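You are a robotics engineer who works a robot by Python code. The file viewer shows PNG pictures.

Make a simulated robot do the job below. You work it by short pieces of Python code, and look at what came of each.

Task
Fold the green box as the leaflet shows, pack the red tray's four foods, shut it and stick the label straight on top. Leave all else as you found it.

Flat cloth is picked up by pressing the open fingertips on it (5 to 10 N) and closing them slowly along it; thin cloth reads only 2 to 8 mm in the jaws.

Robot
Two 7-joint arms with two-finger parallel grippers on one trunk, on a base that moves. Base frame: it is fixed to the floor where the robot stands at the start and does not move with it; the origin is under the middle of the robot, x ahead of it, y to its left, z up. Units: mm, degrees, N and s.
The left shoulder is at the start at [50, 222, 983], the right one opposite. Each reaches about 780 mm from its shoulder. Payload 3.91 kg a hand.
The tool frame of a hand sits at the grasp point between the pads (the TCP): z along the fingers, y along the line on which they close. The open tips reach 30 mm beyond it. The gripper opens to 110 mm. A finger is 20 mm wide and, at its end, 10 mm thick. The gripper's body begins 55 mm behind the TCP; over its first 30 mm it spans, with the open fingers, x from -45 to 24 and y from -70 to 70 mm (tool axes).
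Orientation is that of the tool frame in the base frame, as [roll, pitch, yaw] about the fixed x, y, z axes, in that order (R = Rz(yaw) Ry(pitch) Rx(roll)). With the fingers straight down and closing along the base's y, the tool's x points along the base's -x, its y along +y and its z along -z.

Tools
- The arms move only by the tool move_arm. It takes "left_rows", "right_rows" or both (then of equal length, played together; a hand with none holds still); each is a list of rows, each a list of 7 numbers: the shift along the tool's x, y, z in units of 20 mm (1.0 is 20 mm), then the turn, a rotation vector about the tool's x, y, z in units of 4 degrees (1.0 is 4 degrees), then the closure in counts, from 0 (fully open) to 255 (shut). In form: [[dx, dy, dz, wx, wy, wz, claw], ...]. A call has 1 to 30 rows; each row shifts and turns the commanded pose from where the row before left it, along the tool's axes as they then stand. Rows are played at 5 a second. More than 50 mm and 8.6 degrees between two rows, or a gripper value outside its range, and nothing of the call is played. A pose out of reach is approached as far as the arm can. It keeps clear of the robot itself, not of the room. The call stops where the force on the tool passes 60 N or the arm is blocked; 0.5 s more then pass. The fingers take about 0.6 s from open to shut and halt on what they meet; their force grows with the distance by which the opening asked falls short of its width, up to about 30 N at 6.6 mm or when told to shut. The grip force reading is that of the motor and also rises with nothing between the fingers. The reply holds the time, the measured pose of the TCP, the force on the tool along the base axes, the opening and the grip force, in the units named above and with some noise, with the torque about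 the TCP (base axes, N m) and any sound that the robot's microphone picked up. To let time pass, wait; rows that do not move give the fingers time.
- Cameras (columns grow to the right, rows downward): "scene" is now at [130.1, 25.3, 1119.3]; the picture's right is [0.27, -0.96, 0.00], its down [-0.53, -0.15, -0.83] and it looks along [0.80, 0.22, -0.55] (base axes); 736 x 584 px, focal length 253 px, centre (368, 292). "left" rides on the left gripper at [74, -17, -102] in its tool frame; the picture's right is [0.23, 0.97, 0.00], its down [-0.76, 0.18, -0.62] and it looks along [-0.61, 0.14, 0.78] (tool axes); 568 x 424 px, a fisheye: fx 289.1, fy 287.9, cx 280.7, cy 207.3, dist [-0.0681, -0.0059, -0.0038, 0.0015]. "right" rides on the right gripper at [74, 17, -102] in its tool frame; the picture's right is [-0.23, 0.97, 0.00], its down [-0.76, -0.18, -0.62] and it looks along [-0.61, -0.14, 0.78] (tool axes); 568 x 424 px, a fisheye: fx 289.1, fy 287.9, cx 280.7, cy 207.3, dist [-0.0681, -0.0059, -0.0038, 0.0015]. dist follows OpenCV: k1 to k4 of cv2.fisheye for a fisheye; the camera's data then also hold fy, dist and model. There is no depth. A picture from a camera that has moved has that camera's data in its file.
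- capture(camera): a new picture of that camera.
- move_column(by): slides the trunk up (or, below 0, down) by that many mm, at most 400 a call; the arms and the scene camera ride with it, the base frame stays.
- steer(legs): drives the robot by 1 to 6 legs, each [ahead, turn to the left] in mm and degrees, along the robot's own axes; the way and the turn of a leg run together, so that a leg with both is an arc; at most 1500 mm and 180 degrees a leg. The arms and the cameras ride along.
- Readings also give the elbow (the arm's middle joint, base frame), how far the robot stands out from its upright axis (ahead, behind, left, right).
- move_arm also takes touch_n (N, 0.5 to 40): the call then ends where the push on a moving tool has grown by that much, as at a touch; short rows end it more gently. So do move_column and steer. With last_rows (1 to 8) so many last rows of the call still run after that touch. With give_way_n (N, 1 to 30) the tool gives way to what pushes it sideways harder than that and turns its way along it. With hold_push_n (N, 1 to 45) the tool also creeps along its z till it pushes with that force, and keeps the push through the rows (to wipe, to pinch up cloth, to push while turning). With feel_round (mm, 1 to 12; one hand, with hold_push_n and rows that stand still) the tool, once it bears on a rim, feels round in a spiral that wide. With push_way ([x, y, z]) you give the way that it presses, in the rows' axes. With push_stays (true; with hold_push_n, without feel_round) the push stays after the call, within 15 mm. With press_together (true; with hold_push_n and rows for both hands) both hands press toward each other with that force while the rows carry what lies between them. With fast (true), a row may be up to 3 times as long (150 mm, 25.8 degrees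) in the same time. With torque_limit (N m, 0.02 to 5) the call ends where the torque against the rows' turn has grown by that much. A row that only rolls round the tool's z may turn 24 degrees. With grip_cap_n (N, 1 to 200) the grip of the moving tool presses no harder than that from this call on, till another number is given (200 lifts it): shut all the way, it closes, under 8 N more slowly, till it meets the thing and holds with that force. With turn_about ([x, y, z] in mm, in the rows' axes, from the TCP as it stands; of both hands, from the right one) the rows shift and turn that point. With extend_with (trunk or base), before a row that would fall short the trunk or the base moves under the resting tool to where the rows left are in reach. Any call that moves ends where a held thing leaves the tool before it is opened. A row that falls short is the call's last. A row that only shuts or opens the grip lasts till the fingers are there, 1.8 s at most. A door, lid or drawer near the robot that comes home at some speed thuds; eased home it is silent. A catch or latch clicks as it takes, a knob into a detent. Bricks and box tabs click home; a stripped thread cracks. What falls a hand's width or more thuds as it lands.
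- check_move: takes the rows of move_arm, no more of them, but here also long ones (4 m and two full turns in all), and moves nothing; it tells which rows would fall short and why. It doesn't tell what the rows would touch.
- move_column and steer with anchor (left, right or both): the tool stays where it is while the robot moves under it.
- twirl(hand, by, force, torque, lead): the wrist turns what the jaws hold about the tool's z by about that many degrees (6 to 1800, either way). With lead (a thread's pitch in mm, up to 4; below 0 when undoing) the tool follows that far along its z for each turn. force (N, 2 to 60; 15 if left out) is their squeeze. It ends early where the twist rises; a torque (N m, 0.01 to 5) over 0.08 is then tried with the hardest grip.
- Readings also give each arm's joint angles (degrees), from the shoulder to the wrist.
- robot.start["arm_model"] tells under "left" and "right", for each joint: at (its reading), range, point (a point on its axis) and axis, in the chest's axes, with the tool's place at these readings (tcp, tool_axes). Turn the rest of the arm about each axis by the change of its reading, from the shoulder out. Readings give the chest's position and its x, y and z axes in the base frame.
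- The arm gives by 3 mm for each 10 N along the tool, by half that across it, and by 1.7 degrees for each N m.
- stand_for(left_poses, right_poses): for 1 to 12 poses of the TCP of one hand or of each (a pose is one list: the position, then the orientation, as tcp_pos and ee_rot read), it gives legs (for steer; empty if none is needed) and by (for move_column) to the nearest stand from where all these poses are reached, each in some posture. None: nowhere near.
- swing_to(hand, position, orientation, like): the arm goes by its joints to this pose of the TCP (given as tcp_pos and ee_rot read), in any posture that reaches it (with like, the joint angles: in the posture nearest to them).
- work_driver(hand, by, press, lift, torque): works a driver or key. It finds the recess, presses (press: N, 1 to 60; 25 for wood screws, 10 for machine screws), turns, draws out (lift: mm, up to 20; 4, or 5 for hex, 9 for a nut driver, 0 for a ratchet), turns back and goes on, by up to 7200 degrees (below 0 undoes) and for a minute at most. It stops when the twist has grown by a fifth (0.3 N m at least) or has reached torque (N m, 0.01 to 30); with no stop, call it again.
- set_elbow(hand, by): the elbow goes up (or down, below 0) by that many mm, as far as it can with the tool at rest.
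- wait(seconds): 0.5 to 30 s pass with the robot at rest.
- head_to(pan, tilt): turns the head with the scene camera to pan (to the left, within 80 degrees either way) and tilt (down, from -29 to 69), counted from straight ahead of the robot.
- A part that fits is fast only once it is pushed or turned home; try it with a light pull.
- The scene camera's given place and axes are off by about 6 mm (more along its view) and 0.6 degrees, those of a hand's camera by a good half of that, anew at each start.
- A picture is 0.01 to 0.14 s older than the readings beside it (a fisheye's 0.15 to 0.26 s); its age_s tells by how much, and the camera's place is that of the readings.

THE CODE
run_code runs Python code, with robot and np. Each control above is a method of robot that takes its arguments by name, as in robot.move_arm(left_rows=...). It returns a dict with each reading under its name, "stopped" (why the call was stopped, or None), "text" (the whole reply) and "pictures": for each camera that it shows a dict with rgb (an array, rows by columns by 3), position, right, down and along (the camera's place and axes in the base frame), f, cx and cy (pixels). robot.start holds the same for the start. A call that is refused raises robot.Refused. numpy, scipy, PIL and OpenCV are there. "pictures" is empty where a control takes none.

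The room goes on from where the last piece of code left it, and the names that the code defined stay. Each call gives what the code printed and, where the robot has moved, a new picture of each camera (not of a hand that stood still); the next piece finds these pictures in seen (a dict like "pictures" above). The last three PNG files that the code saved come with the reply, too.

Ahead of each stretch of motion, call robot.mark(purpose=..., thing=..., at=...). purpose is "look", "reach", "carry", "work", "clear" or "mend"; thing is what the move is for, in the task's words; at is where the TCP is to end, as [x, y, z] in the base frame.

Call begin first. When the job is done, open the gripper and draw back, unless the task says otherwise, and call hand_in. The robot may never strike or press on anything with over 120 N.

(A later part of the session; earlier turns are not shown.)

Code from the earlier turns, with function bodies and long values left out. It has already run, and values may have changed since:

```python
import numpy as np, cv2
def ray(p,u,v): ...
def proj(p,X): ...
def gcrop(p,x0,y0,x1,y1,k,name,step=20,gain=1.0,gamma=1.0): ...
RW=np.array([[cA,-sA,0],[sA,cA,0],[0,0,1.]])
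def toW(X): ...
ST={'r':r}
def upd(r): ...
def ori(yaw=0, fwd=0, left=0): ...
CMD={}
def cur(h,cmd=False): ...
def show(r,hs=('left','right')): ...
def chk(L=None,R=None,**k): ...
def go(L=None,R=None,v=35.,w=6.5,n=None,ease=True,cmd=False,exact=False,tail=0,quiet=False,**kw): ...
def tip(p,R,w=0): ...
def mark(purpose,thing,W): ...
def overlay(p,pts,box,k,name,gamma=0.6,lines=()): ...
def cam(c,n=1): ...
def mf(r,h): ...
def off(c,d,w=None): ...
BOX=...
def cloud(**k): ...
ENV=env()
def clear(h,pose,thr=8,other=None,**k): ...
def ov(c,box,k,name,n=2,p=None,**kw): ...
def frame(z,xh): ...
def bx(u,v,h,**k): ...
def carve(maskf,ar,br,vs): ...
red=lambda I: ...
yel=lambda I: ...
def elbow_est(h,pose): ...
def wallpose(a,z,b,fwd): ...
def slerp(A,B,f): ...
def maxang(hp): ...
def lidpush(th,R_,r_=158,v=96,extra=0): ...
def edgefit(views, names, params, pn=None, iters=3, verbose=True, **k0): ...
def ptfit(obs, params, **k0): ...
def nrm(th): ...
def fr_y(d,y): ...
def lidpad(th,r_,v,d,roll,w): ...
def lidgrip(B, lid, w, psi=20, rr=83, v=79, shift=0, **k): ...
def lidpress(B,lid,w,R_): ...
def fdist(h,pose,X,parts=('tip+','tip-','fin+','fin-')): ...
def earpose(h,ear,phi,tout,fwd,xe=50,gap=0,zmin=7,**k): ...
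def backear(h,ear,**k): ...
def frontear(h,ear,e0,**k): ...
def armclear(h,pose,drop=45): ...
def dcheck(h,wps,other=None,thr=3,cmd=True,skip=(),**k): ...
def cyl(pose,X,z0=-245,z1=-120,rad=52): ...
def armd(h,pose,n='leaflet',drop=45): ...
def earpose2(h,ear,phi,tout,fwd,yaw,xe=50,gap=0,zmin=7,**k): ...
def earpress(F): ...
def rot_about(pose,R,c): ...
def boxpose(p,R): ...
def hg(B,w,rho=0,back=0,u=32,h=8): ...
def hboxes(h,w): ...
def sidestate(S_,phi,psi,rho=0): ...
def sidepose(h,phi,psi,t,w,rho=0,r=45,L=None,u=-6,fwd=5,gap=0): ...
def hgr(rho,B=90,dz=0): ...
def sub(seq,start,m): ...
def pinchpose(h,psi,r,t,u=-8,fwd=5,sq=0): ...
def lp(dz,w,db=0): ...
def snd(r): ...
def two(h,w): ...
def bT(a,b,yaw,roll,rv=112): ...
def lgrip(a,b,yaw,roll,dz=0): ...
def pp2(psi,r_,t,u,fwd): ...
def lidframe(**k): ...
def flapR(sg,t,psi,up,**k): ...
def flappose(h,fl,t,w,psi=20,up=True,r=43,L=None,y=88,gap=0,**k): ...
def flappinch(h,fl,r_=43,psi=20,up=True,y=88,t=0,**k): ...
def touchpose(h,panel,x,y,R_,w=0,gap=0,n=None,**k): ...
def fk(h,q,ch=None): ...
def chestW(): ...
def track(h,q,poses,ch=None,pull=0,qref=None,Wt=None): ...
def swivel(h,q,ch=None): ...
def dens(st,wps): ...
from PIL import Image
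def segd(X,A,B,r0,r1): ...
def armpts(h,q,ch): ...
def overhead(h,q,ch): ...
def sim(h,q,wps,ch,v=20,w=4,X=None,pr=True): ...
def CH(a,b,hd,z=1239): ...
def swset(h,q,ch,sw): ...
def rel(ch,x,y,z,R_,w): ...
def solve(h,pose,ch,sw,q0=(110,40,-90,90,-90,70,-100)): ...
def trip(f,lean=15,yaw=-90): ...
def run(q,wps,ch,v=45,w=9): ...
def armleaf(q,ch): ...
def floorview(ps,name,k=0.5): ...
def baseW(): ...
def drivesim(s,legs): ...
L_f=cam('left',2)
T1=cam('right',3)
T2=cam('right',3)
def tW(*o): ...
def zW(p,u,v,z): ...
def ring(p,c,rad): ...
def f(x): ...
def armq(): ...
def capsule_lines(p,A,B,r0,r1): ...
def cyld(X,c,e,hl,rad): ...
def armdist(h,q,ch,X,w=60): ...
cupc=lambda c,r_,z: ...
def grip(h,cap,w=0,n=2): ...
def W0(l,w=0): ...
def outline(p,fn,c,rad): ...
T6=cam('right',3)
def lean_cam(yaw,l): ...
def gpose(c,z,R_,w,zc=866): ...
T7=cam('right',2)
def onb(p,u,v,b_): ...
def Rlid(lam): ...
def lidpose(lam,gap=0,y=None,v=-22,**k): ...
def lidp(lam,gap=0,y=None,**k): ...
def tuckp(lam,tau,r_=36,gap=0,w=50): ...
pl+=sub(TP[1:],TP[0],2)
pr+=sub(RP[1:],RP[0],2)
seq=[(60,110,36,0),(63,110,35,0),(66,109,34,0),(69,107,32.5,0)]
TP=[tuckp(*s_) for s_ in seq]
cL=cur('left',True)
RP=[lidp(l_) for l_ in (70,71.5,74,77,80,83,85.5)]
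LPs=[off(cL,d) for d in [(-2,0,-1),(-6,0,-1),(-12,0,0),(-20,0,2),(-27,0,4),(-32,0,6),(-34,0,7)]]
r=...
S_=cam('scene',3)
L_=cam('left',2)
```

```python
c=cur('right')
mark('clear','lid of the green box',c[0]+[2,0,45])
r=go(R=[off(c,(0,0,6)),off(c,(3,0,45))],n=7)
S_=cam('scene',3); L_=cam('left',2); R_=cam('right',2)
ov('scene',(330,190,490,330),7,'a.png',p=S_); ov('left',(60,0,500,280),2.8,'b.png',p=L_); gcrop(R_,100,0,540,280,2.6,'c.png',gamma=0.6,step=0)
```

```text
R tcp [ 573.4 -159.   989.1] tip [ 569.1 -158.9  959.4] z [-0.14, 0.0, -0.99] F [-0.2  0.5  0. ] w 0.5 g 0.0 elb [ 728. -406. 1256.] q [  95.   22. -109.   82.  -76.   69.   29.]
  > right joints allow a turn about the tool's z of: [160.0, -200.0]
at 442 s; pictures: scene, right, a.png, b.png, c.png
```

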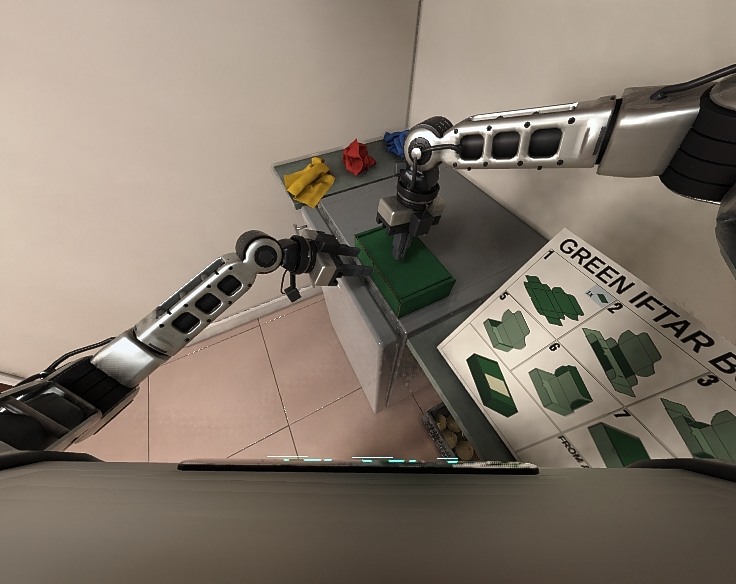

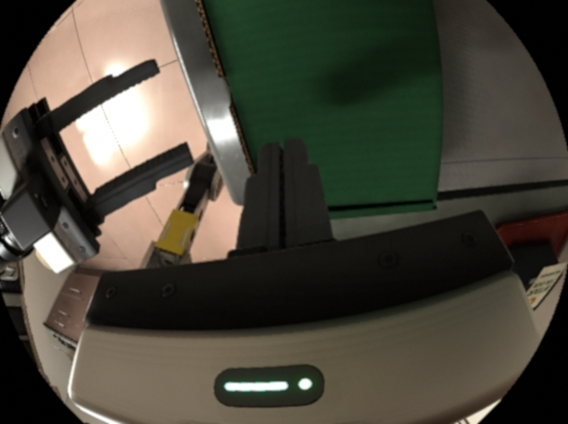

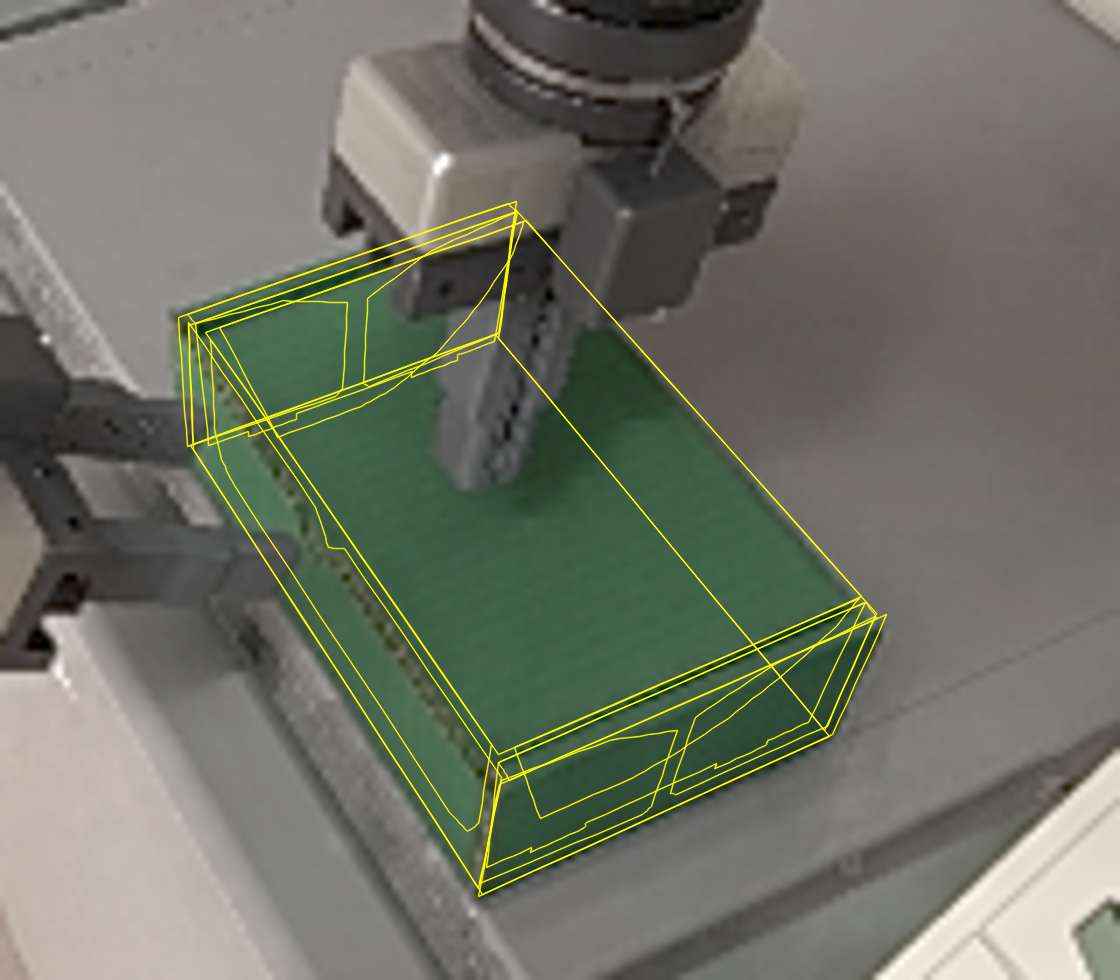

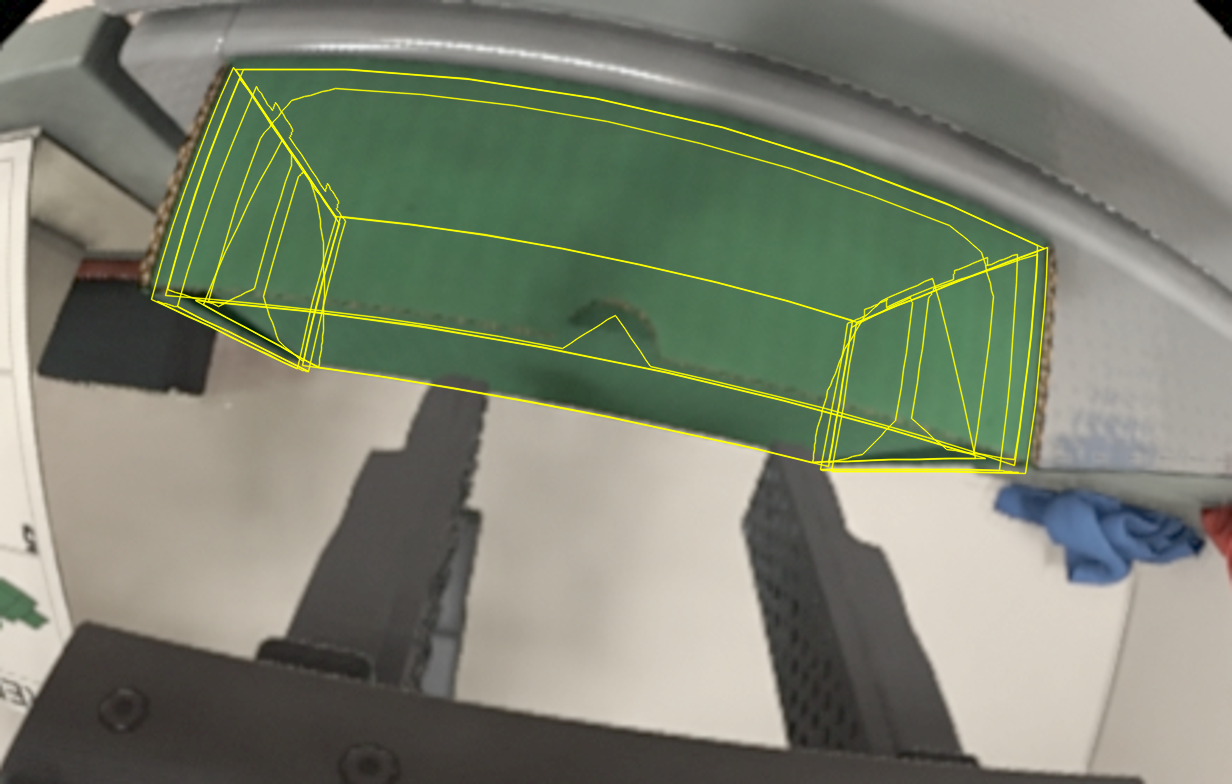

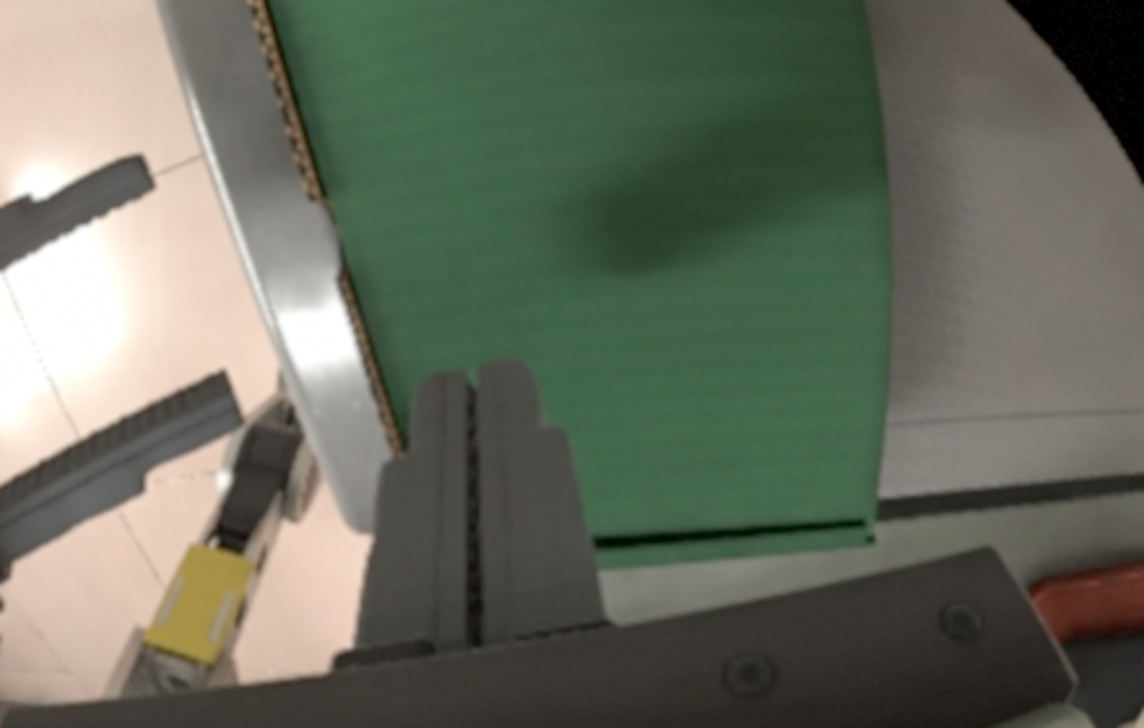

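```python
gcrop(T7,410,30,540,170,7,'a.png',gamma=0.7,step=10); gcrop(T6,400,80,560,240,6,'b.png',gamma=0.7,step=10)
L_c=L_; 
from scipy.ndimage import gaussian_filter
ims=[]
for p_,bx_ in ((L_f,(120,150,200,220)),(L_c,(60,80,150,160))):
    gcrop(p_,*bx_,10,'t.png',gamma=0.6,step=10); ims.append(np.array(Image.open('t.png'))[:700,:800])
Image.fromarray(np.hstack(ims)).save('c.png')
import os; os.remove('t.png')
```

```text
at 442 s; pictures: a.png, b.png, c.png
```

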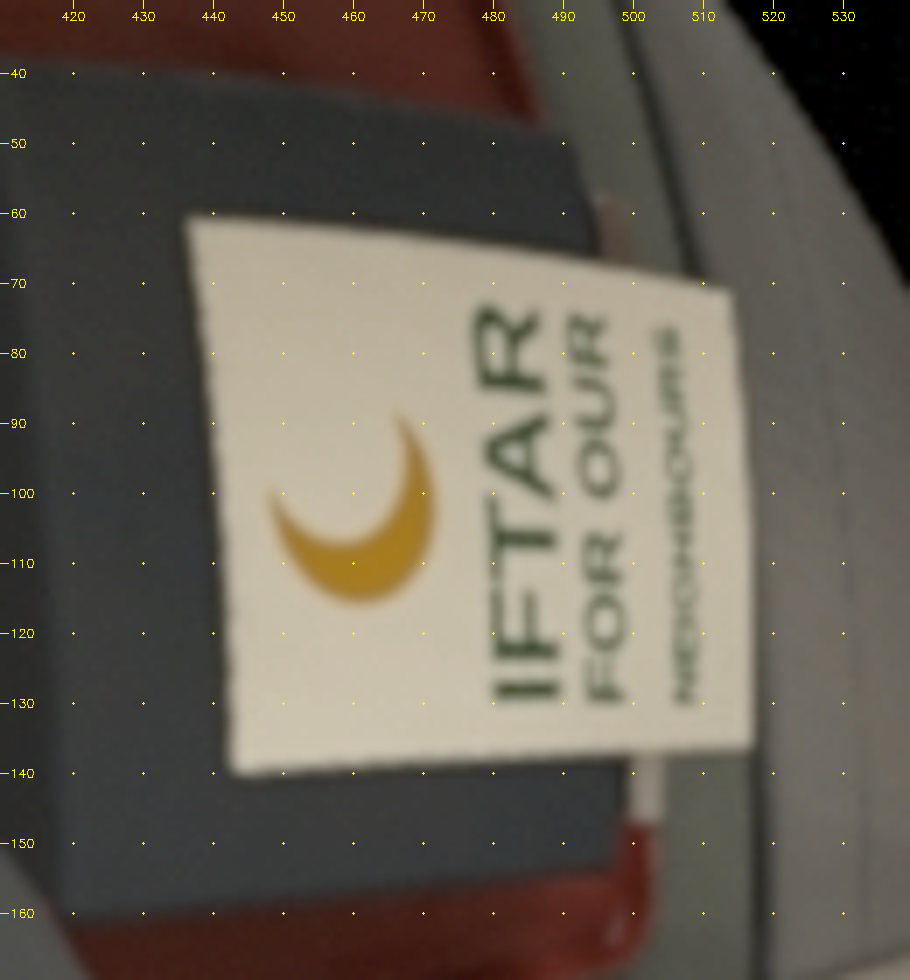

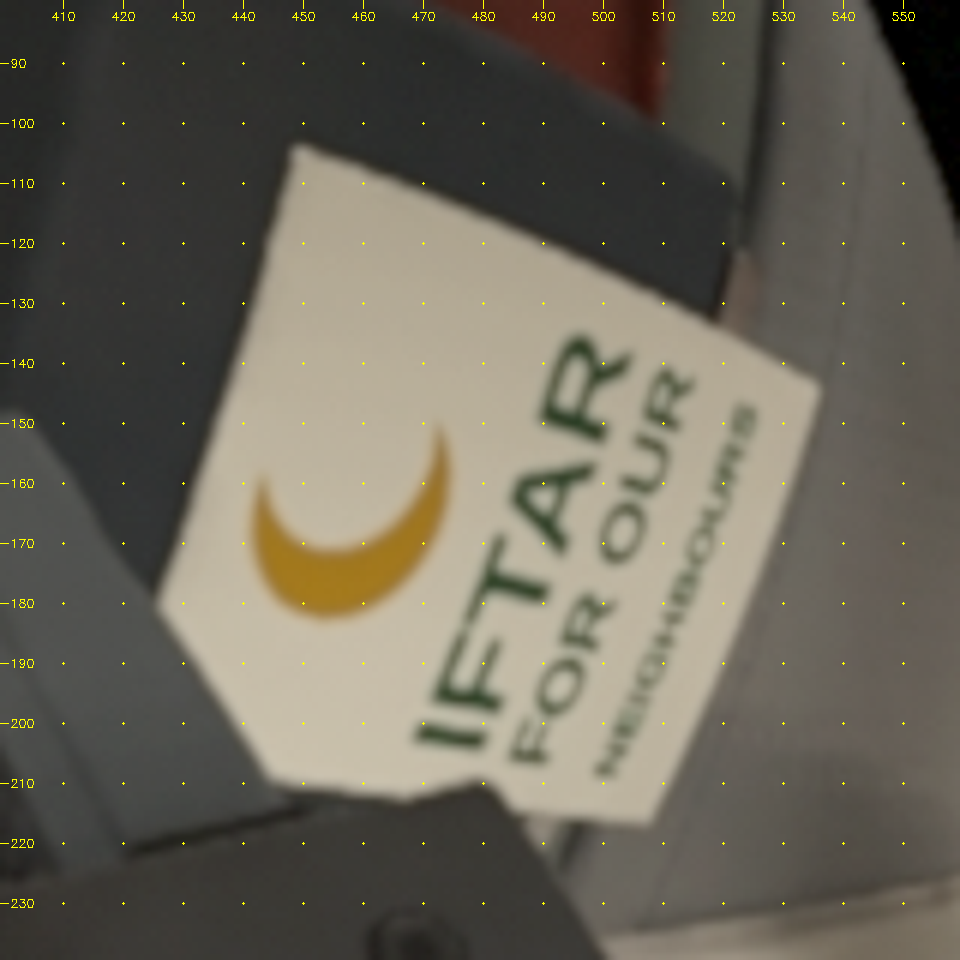

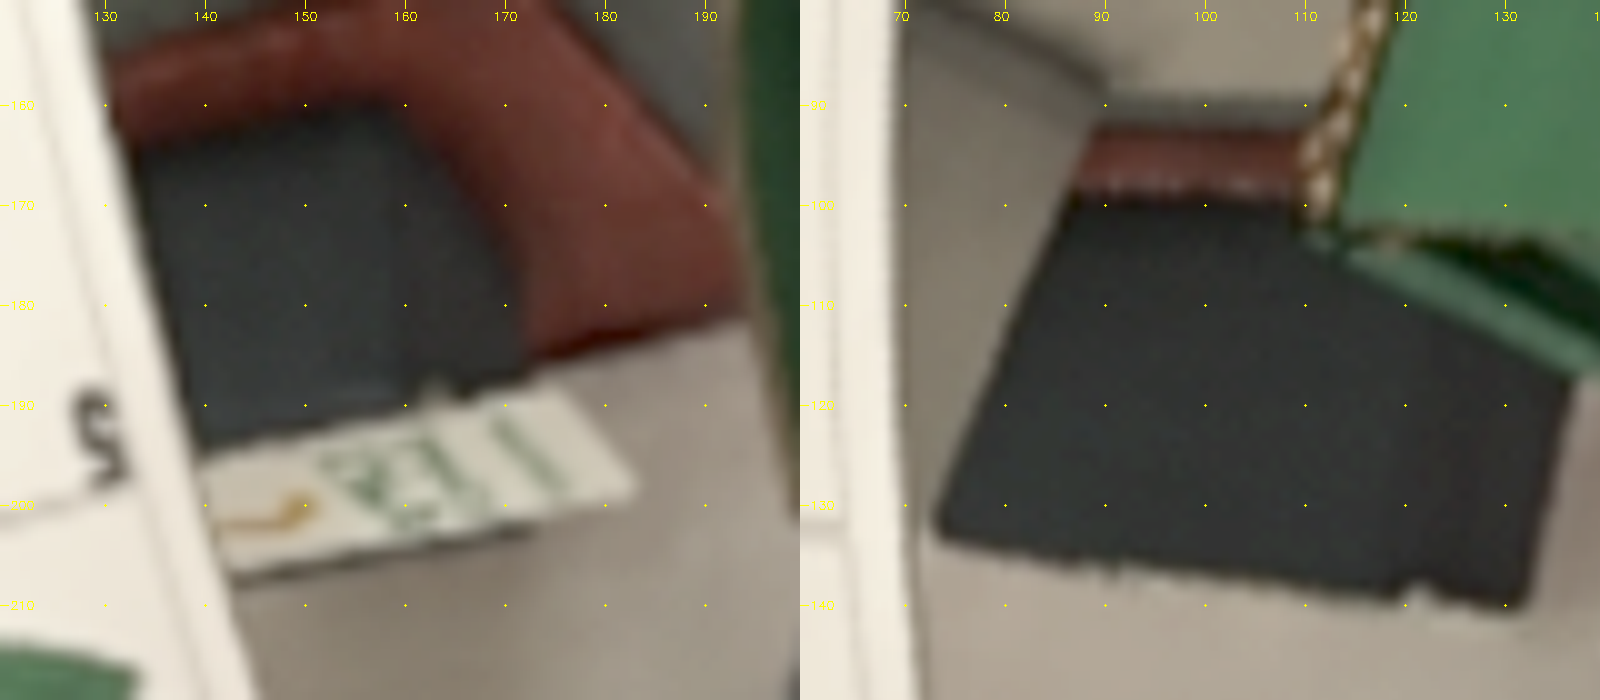

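```python
c1=tW((T1,264.2,91.6),(T7,436,60.5),(T6,448.5,103))          # top end, near side
c2=tW((T1,268.2,157.2),(T7,442.5,140.3),(T2,400,62))           # top end, far side
c3=tW((T1,369.3,91.8),(T7,513.7,71),(T6,536.5,143.3),(L_f,175.5,188))   # free end, near
c4=tW((T1,366.2,155.2),(T7,517.2,136.5),(T6,508,217.5),(L_f,183.5,199.3))  # free end, far
print(c1,c2,c3,c4,sep='\n')
print('bar',tW((T1,348.3,81),(T7,498.5,58.5)),tW((T1,346,164.2),(T7,504,147)))
print('disp',tW((T1,340.5,74.5),(T7,491,49.5)),tW((T1,337,169),(T7,497.5,153.5)))
for uv in [(73,133),(132.5,140.5),(121.5,138)]:
    o,d=ray(L_c,*uv); o,d=toW(o),toW(d); print(uv,[np.round(o+d*(a_-o[0])/d[0],1).tolist() for a_ in (835,850,955)])
print(np.linalg.norm(c1[0]-c2[0]),np.linalg.norm(c3[0]-c4[0]),np.linalg.norm(c1[0]-c3[0]),np.linalg.norm(c2[0]-c4[0]))
```

```text
(array([ 851.1, -469.6,  929.7]), [0.9, 2.1, 1.5])
(array([ 928.8, -479.8,  929.2]), [0.8, 1.5, 1.3])
(array([ 865.5, -356.6,  930.1]), [1.2, 2.2, 1.2, 1.5])
(array([ 941.3, -367.5,  932.3]), [2.0, 2.3, 1.2, 1.3])
bar (array([ 852.5, -376.9,  924.6]), [1.2, 1.2]) (array([ 953.7, -389.8,  925.6]), [0.9, 0.9])
disp (array([ 843.4, -384.6,  922.9]), [0.2, 0.2]) (array([ 959.4, -401.3,  924.7]), [1.2, 1.2])
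(73, 133) [[835.0, -499.7, 924.9], [850.0, -510.9, 924.2], [955.0, -589.4, 919.5]]
(132.5, 140.5) [[835.0, -350.9, 926.6], [850.0, -357.5, 925.9], [955.0, -403.3, 921.5]]
(121.5, 138) [[835.0, -375.3, 924.6], [850.0, -382.6, 923.9], [955.0, -433.9, 919.1]]
78.36823336020781 76.61129159595205 113.91452936302726 113.03605619447275
at 442 s; pictures: none, as the robot has not moved
```

```python
LAB=dict(end=np.array([903.4,-362,927.]),az=-96.8)
def horiz(az,pitch,side):
    # fingers along azimuth az, tipped down by pitch; camera to the fingers' left (side=1) or right (-1)
    t,p_=np.radians(az),np.radians(pitch); d=np.array([np.cos(t)*np.cos(p_),np.sin(t)*np.cos(p_),-np.sin(p_)])
    return frame(d,side*np.array([-np.sin(t),np.cos(t),0]))
def u_(az): return np.array([np.cos(np.radians(az)),np.sin(np.radians(az)),0])
BOXX=np.vstack([cloud()[n] for n in ('lid','oL','oR','F','B')])
chN=chestW(); bN=baseW(); qL=ST['r']['left_joint angles']; print(qL,bN)
def tochest(pose,chA,chB):  # pose as it is in stand A -> same arm pose in stand B
    M=chB[1]@chA[1].T; return (chB[0]+M@(pose[0]-chA[0]),M@pose[1],pose[2])
for hd,dl in ((-18,25),(-10,30)):
  chP=CH(bN[0],bN[1],hd,1241)
  for side in (1,-1):
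    Rk=horiz(LAB['az']+dl,2,side); G=tip(LAB['end']+15*u_(LAB['az']),Rk,30); pre_=off(G,-Rk[:,2]*55); hi=off(pre_,(-25,10,110))
    print('hd',hd,'side',side,'cam above' if -Rk[2,1]>0 else 'cam below')
    hiN=tochest(hi,chP,chN); c=cur('left'); mid=((c[0]+hiN[0])/2+[-20,0,20],slerp(c[1],hiN[1],0.5),30)
    q=sim('left',qL,[mid,hiN],chN,pr=False)[-1]; print(np.round(hiN[0]),np.round(q))
    sim('left',q,[pre_,G],chP,X=BOXX)
```

```text
[27.1, 30.9, -41.9, 102.8, 64.0, -47.4, -26.5] (np.float64(294.8179097726218), np.float64(-559.8041265275759), 62.6)
hd -18 side 1 cam below
[ 114.   31. 1040.] [   4.   45.   21.   72.  127.  -82. -172.]
tip [ 884. -325.  929.] q [  24.   30.   35.   40.   94.  -99. -172.] sw -80 elb [ 573. -249. 1018.] min leaf arm/hand, over, X [ 59. 117. 180.  21.] err 0
tip [ 902. -377.  927.] q [  26.   24.   35.   45.   90.  -95. -172.] sw -87 elb [ 577. -281. 1008.] min leaf arm/hand, over, X [ 25. 170. 180.  17.] err 0
hd -18 side -1 cam above
[ 114.   31. 1040.] [ -1.  59.   5.  72. 150. -72.  -6.]
tip [ 884. -325.  929.] q [ 20.  46.  -9.  40. 141. -84. -21.] sw -31 elb [ 561. -190. 1051.] min leaf arm/hand, over, X [115.  95. 180.  34.] err 0
tip [ 902. -377.  927.] q [ 22.  42. -11.  45. 139. -77. -19.] sw -35 elb [ 567. -207. 1041.] min leaf arm/hand, over, X [ 95. 105. 180.  33.] err 0
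hd -10 side 1 cam below
[ 198.   43. 1040.] [  13.   43.    8.   74.  126.  -74. -172.]
tip [ 880. -326.  929.] q [  27.   24.   25.   44.   95.  -92. -172.] sw -81 elb [ 542. -246. 1011.] min leaf arm/hand, over, X [ 73. 104. 194.  11.] err 0
tip [ 902. -377.  927.] q [  30.   18.   25.   44.   90.  -88. -172.] sw -88 elb [ 555. -276. 1009.] min leaf arm/hand, over, X [ 43. 161. 194.  11.] err 0
hd -10 side -1 cam above
[ 198.   43. 1040.] [ 12.  52.  -5.  74. 140. -67.  -1.]
tip [ 880. -326.  929.] q [ 25.  39. -13.  44. 135. -78. -18.] sw -39 elb [ 531. -189. 1038.] min leaf arm/hand, over, X [128.  79. 194.  20.] err 0
tip [ 902. -377.  927.] q [ 29.  34. -15.  44. 132. -72. -17.] sw -44 elb [ 546. -213. 1032.] min leaf arm/hand, over, X [ 93.  95. 194.  20.] err 0
at 442 s; pictures: none, as the robot has not moved
```

```python
hd=-18; DL=25; chP=CH(bN[0],bN[1],hd,1241)
Rk=horiz(LAB['az']+DL,2,-1); G=tip(LAB['end']+15*u_(LAB['az']),Rk,30); pre_=off(G,-Rk[:,2]*55); hi=off(pre_,(-25,10,100))
hiN=tochest(hi,chP,chN); c=cur('left'); midL=((c[0]+hiN[0])/2+[-25,-15,25],slerp(c[1],hiN[1],0.5),36)
qh=sim('left',qL,[midL,hiN],chN)[-1]
RT=tip((585,-245,1160),ori(-90,4,6),0)
qr=sim('right',armq(),[tip((575,-175,1040),ori(-90,-3),0),RT],chN)[-1]
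for h_ in np.arange(62,-25,-10):
    ch_=CH(bN[0],bN[1],h_,1241)
    print(h_,'L',np.round(armdist('left',qh,ch_,ENV['leaflet'])),np.round(armdist('left',qh,ch_,BOXX)),'R',np.round(armdist('right',qr,ch_,ENV['leaflet'])),round(overhead('right',qr,ch_)))
# placing
chQ=CH(bN[0],bN[1],55,1241); Rpl=horiz(DL,8,-1); p,R_,_,_=fk('left',qh,chQ); print(np.round(p))
Ppl=tip((558,-146,932),Rpl,0)
sim('left',qh,[tip((430,-30,1010),horiz(20,4,-1),0),off(Ppl,(0,0,30)),Ppl],chQ,X=BOXX)
sim('right',qr,[tip((650,-200,1060),ori(-90,0),0),tip((645,-146,920),ori(-90,-5),0)],chQ)
chk(L=[midL,hiN],R=[tip((575,-175,1040),ori(-90,-3),0),RT]);
```

```text
tip [ 301.  -62. 1010.] q [  0.  54.  -6. 102. 123. -54. -29.] sw -26 elb [ -84. -287. 1066.] min leaf arm/hand, over, X [353. 221. 384.] err 0
tip [ 143.   36. 1029.] q [ -1.  59.   3.  70. 150. -73.  -8.] sw -21 elb [ -97. -282. 1087.] min leaf arm/hand, over, X [530. 418. 388.] err 0
tip [ 575. -175. 1040.] q [ 105.   24. -107.   88.  -73.   78.   34.] sw 18 elb [ 731. -420. 1308.] min leaf arm/hand, over, X [ 91. 133.  88.] err 0
tip [ 585. -245. 1160.] q [ 123.   34. -102.  108.  -70.   87.   43.] sw 18 elb [ 752. -492. 1375.] min leaf arm/hand, over, X [138. 127.  21.] err 0
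62 L [530. 574.] [495. 390.] R [161. 130.] 21
52 L [505. 514.] [466. 292.] R [164.  68.] 21
42 L [477. 454.] [373. 194.] R [172.  49.] 21
32 L [445. 392.] [273. 105.] R [183.  47.] 21
22 L [412. 328.] [177.  67.] R [200.  49.] 21
12 L [373. 264.] [104.  46.] R [222.  47.] 24
2 L [321. 195.] [81. 48.] R [225.  48.] 24
-8 L [250. 141.] [81. 62.] R [230.  52.] 24
-18 L [178.  95.] [ 96. 114.] R [239.  80.] 24
[ 196.   51. 1030.]
tip [ 430.  -30. 1010.] q [  3.  53. -25. 110. 132.  -4.   7.] sw -23 elb [ -33. -234. 1056.] min leaf arm/hand, over, X [409. 309. 370. 131.] err 0
tip [ 558. -146.  962.] q [ 24.  36. -64. 111. 140.  33. -10.] sw -36 elb [  74. -210. 1014.] min leaf arm/hand, over, X [222. 128. 370.  33.] err 0
tip [ 558. -146.  932.] q [ 20.  33. -62. 106. 132.  29.  -5.] sw -39 elb [  75. -227. 1001.] min leaf arm/hand, over, X [211. 114. 370.   3.] err 0
tip [ 650. -200. 1060.] q [ 106.   21. -107.   81.  -73.   82.   22.] sw 18 elb [ 737. -473. 1314.] min leaf arm/hand, over, X [136.  87.  28.] err 0
tip [ 645. -146.  920.] q [  88.    9. -109.   57.  -76.   72.   10.] sw 16 elb [ 699. -420. 1222.] min leaf arm/hand, over, X [43. 99. 92.] err 0
check(16): every row is in reach
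at 442 s; pictures: scene
```

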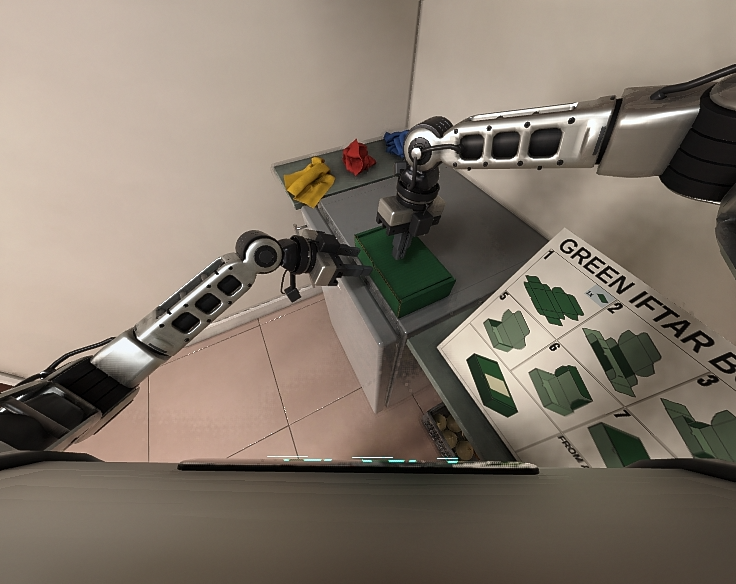

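```python
RT=rel(chN,320,-150,1085-chN[0][2],ori(-90-62.6-10,0,0),0); print(np.round(RT[0]))
wR=[tip((570,-190,1030),ori(-92,-3),0),RT]
qr=sim('right',armq(),wR,chN)[-1]
for h_ in np.arange(62,-25,-10):
    ch_=CH(bN[0],bN[1],h_,1241); print(h_,'R',np.round(armdist('right',qr,ch_,ENV['leaflet'],0)),round(overhead('right',qr,ch_)))
chk(L=[midL,hiN],R=wR);
```

```text
[ 575. -344. 1115.]
tip [ 570. -190. 1030.] q [ 105.   25. -108.   93.  -74.   76.   39.] sw 18 elb [ 737. -427. 1306.] min leaf arm/hand, over, X [ 92. 121.  90.] err 0
tip [ 575. -344. 1085.] q [ 120.   47. -108.  129.  -72.   81.   61.] sw 16 elb [ 786. -538. 1344.] min leaf arm/hand, over, X [132.  89.  52.] err 0
62 R [142.  93.] 52
52 R [145.  69.] 52
42 R [152.  51.] 52
32 R [160.  40.] 52
22 R [159.  38.] 63
12 R [161.  46.] 74
2 R [168.  64.] 81
-8 R [181.  87.] 89
-18 R [204. 104.] 94
check(16): every row is in reach
at 442 s; pictures: scene
```

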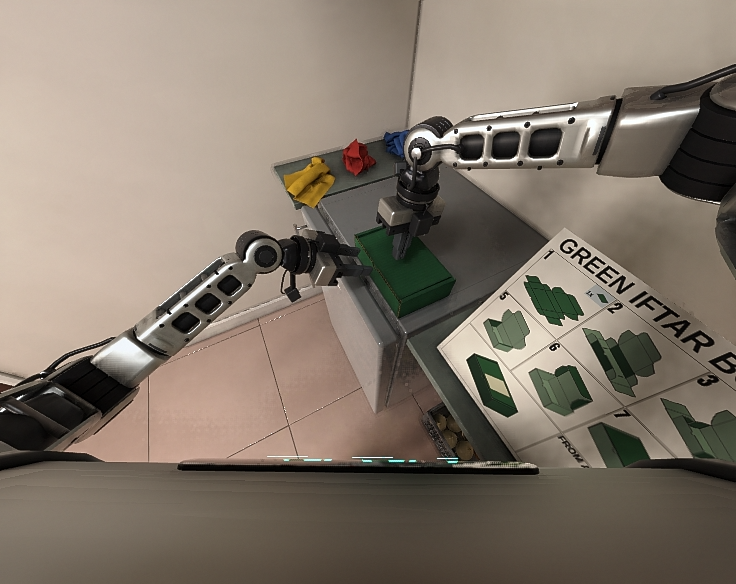

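```python
mark('reach','label',G[0])
r=go(L=[midL,hiN],R=wR,v=36,w=7)
S_cl=cam('scene',4); gcrop(S_cl,340,205,480,330,8,'a.png',gamma=0.55,step=10)
qh=ST['r']['left_joint angles']; qr=armq(); z_=chestW()[0][2]
for h_ in np.arange(62,-25,-20):
    ch_=CH(bN[0],bN[1],h_,z_)
    print(h_,'L',np.round(armdist('left',qh,ch_,ENV['leaflet'])),np.round(armdist('left',qh,ch_,BOXX)),'R',np.round(armdist('right',qr,ch_,ENV['leaflet'],0)),round(overhead('right',qr,ch_)))
sim('left',qh,[pre_,G],CH(bN[0],bN[1],-18,z_),X=BOXX);
```

```text
L tcp [ 112.5   29.  1030.7] tip [ 142.2   33.7 1029.7] z [0.99, 0.16, -0.03] F [1.3 1.  0.2] w 30.4 g 0.1 elb [ -88. -290. 1071.] q [ -0.  54.  10.  71. 142. -75.  -3.]
R tcp [ 575.2 -343.7 1115.7] tip [ 575.2 -343.8 1085.7] z [0.0, -0.0, -1.0] F [-0.1  0.  -0.5] w 0.5 g 0.1 elb [ 784. -539. 1341.] q [ 120.   47. -107.  129.  -71.   81.   61.]
  > left joints allow a turn about the tool's z of: [180.0, -180.0]
  > right joints allow a turn about the tool's z of: [130.0, -230.0]
62 L [530. 572.] [495. 390.] R [142.  94.] 52
42 L [477. 453.] [373. 195.] R [153.  53.] 52
22 L [411. 326.] [177.  68.] R [161.  40.] 63
2 L [315. 194.] [82. 49.] R [169.  66.] 80
-18 L [173.  94.] [ 89. 115.] R [206. 106.] 93
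tip [ 884. -325.  929.] q [ 19.  44.  -3.  40. 135. -86. -19.] sw -37 elb [ 561. -196. 1045.] min leaf arm/hand, over, X [108.  95. 179.  32.] err 0
tip [ 902. -377.  927.] q [ 21.  40.  -6.  44. 133. -79. -17.] sw -41 elb [ 566. -215. 1035.] min leaf arm/hand, over, X [ 87. 105. 179.  30.] err 0
at 446 s; pictures: scene, right, left, a.png
```

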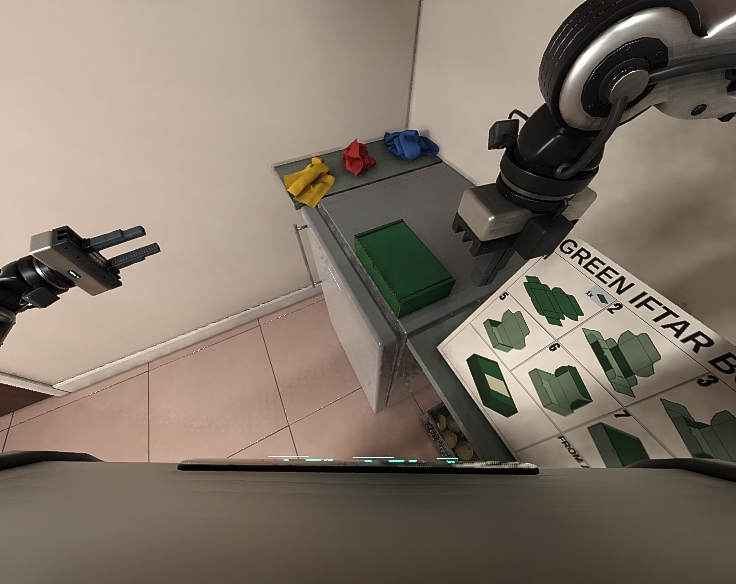

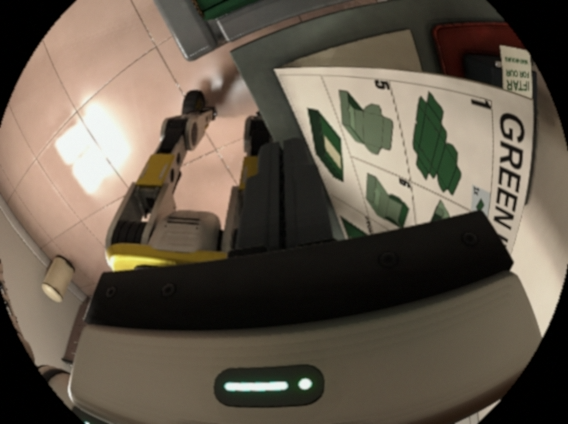

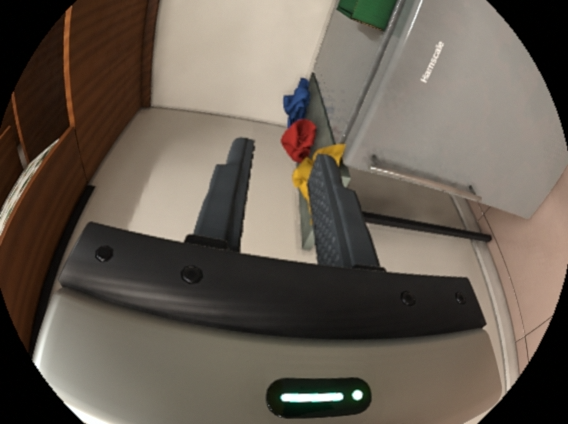

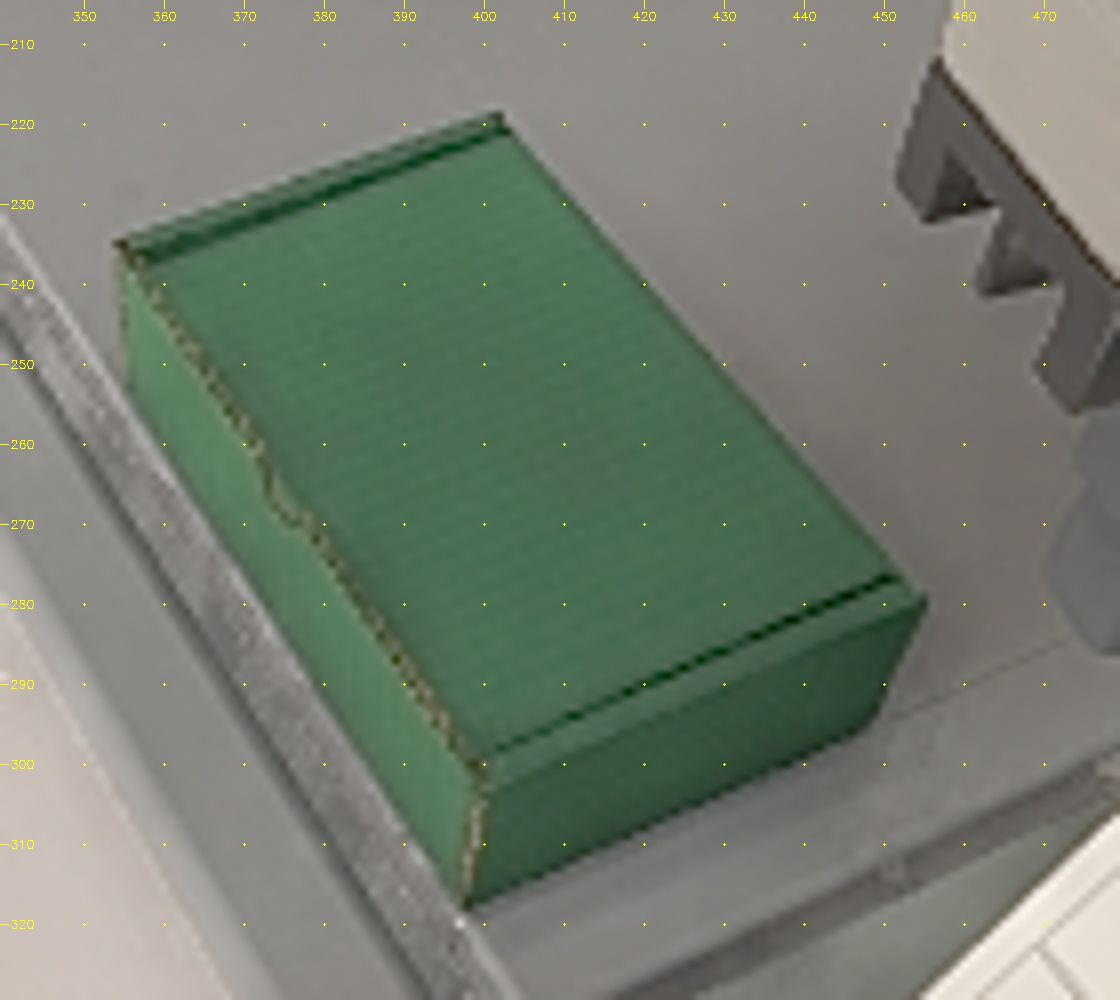

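```python
r=upd(robot.steer(legs=[[0,-80]])); show(r); print(baseW()); CMD.clear()
chP=chestW(); S_p=cam('scene',4); L_p=cam('left',3)
labc=np.array([(851,-469.6,927),(928.8,-479.8,927),(941.3,-367.5,927),(865.5,-356.6,927),(851,-469.6,927)])
overlay(L_p,[],(60,0,520,280),2.8,'a.png',lines=[labc]);
gcrop(S_p,200,100,736,470,2.6,'b.png',gamma=0.9,step=0)
```

```text
L tcp [ 842.7 -274.6 1030.3] tip [ 852.8 -302.9 1029.3] z [0.34, -0.94, -0.03] F [ 0.3 -0.3 -0.5] w 30.4 g 0.0 elb [ 493. -136. 1068.] q [ -0.  54.  10.  71. 142. -75.  -3.]
R tcp [ 557.8 -796.2 1116.9] tip [ 557.8 -796.2 1086.9] z [0.0, -0.0, -1.0] F [ 1.2  0.4 -0.2] w 0.5 g 0.1 elb [  406. -1035.  1340.] q [ 120.   47. -107.  129.  -71.   81.   61.]
(np.float64(291.46686973825405), np.float64(-559.9067456684047), -16.5)
at 450 s; pictures: scene, right, left, a.png, b.png
```

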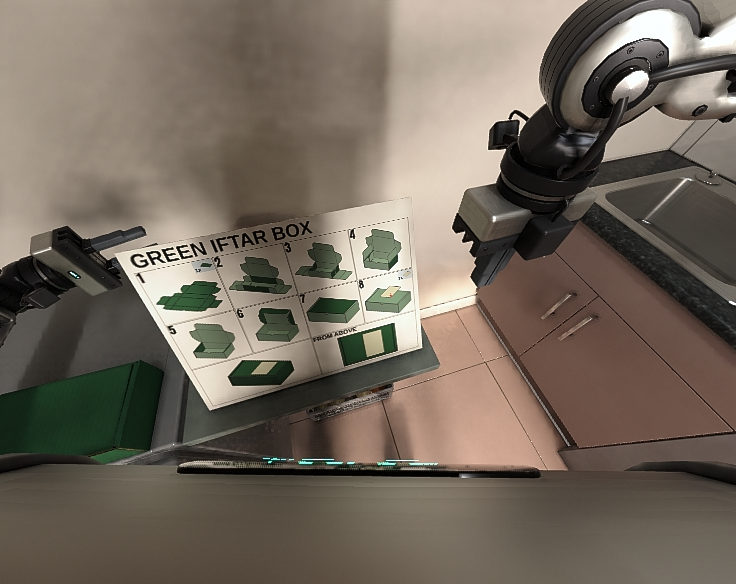

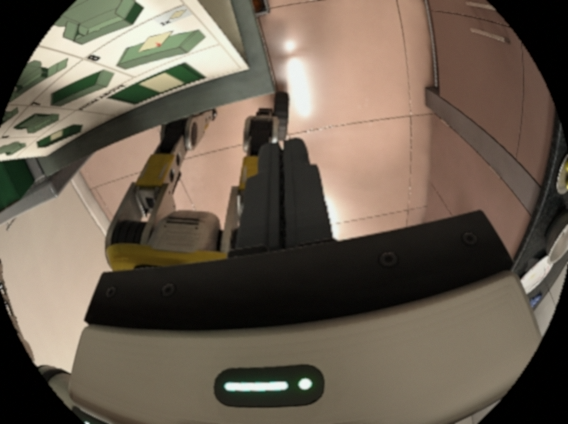

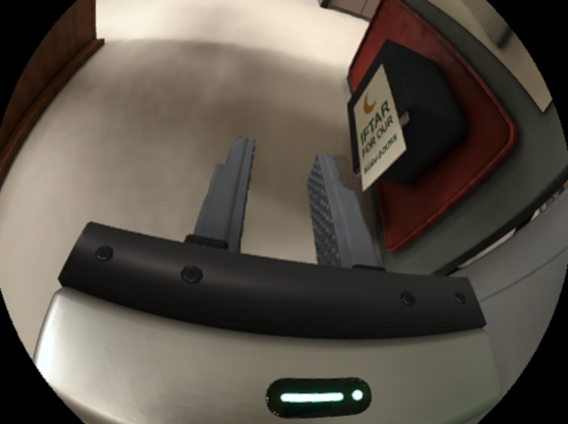

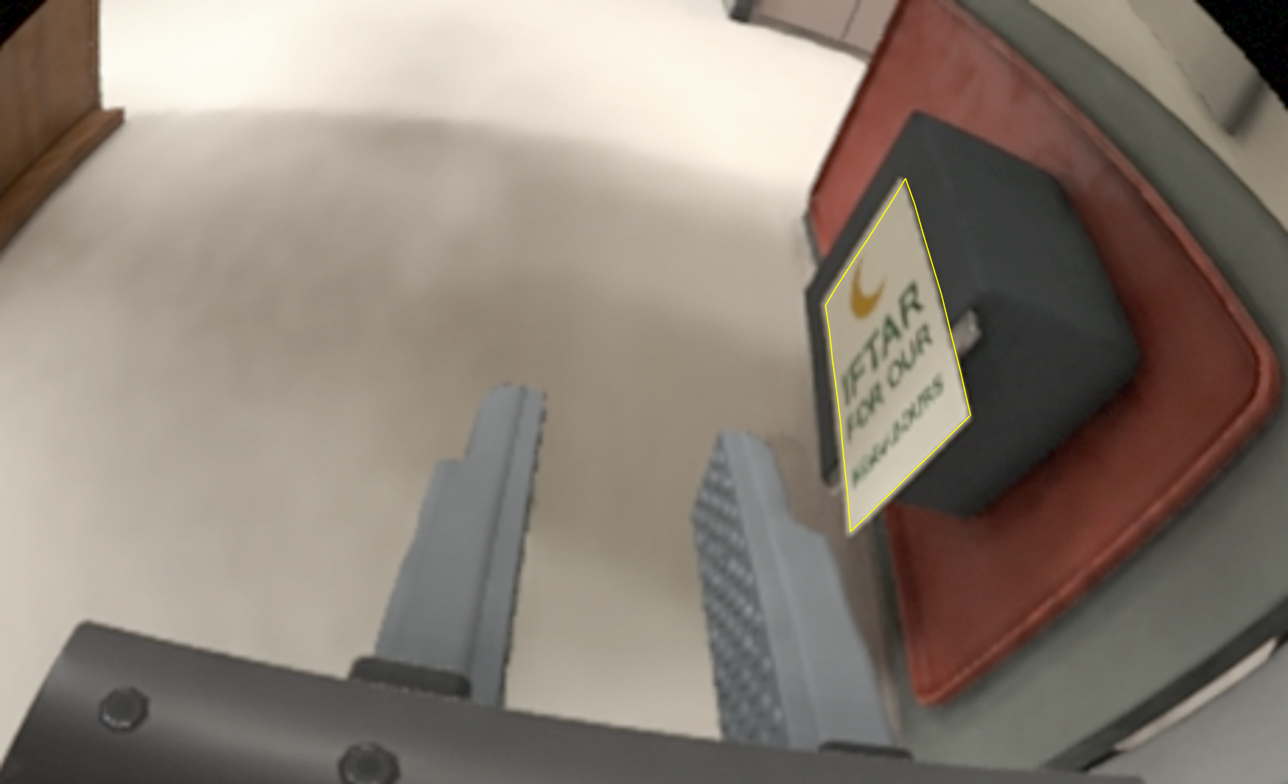

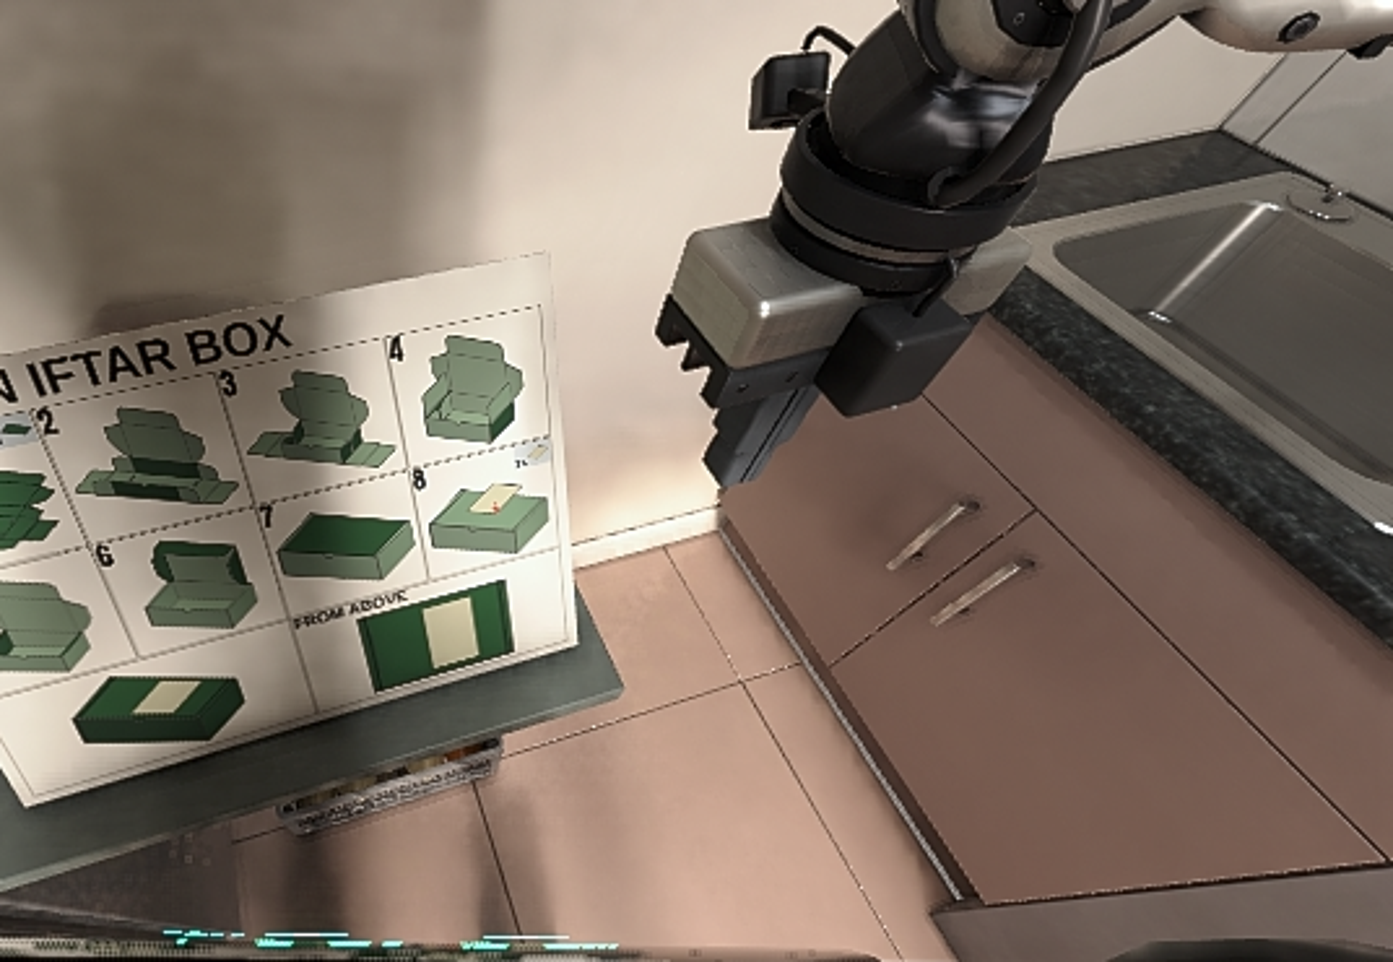

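```python
def leafview(p,s0,s1,b0,b1,k):
    e=np.array([151,0,264.]); e/=np.linalg.norm(e); ss=np.arange(s1,s0,-1/k); bb=np.arange(b1,b0,-1/k)
    X=(np.array([572,0,850.])+ss[:,None,None]*e+bb[None,:,None]*np.array([0,1.,0]))@RW.T
    uv=proj(p,X).astype(np.float32); rgb=np.clip(255*(np.asarray(p['rgb']).astype(np.float32)/255)**0.75,0,255).astype(np.uint8)
    return cv2.remap(rgb,uv[...,0],uv[...,1],cv2.INTER_CUBIC)
S_p=cam('scene',6); R_p=cam('right',4)
im=leafview(S_p,0,185,-795,-335,3.2); Image.fromarray(im).save('a.png')
Image.fromarray(leafview(R_p,0,185,-795,-560,5)).save('b.png')
```

```text
at 450 s; pictures: a.png, b.png
```

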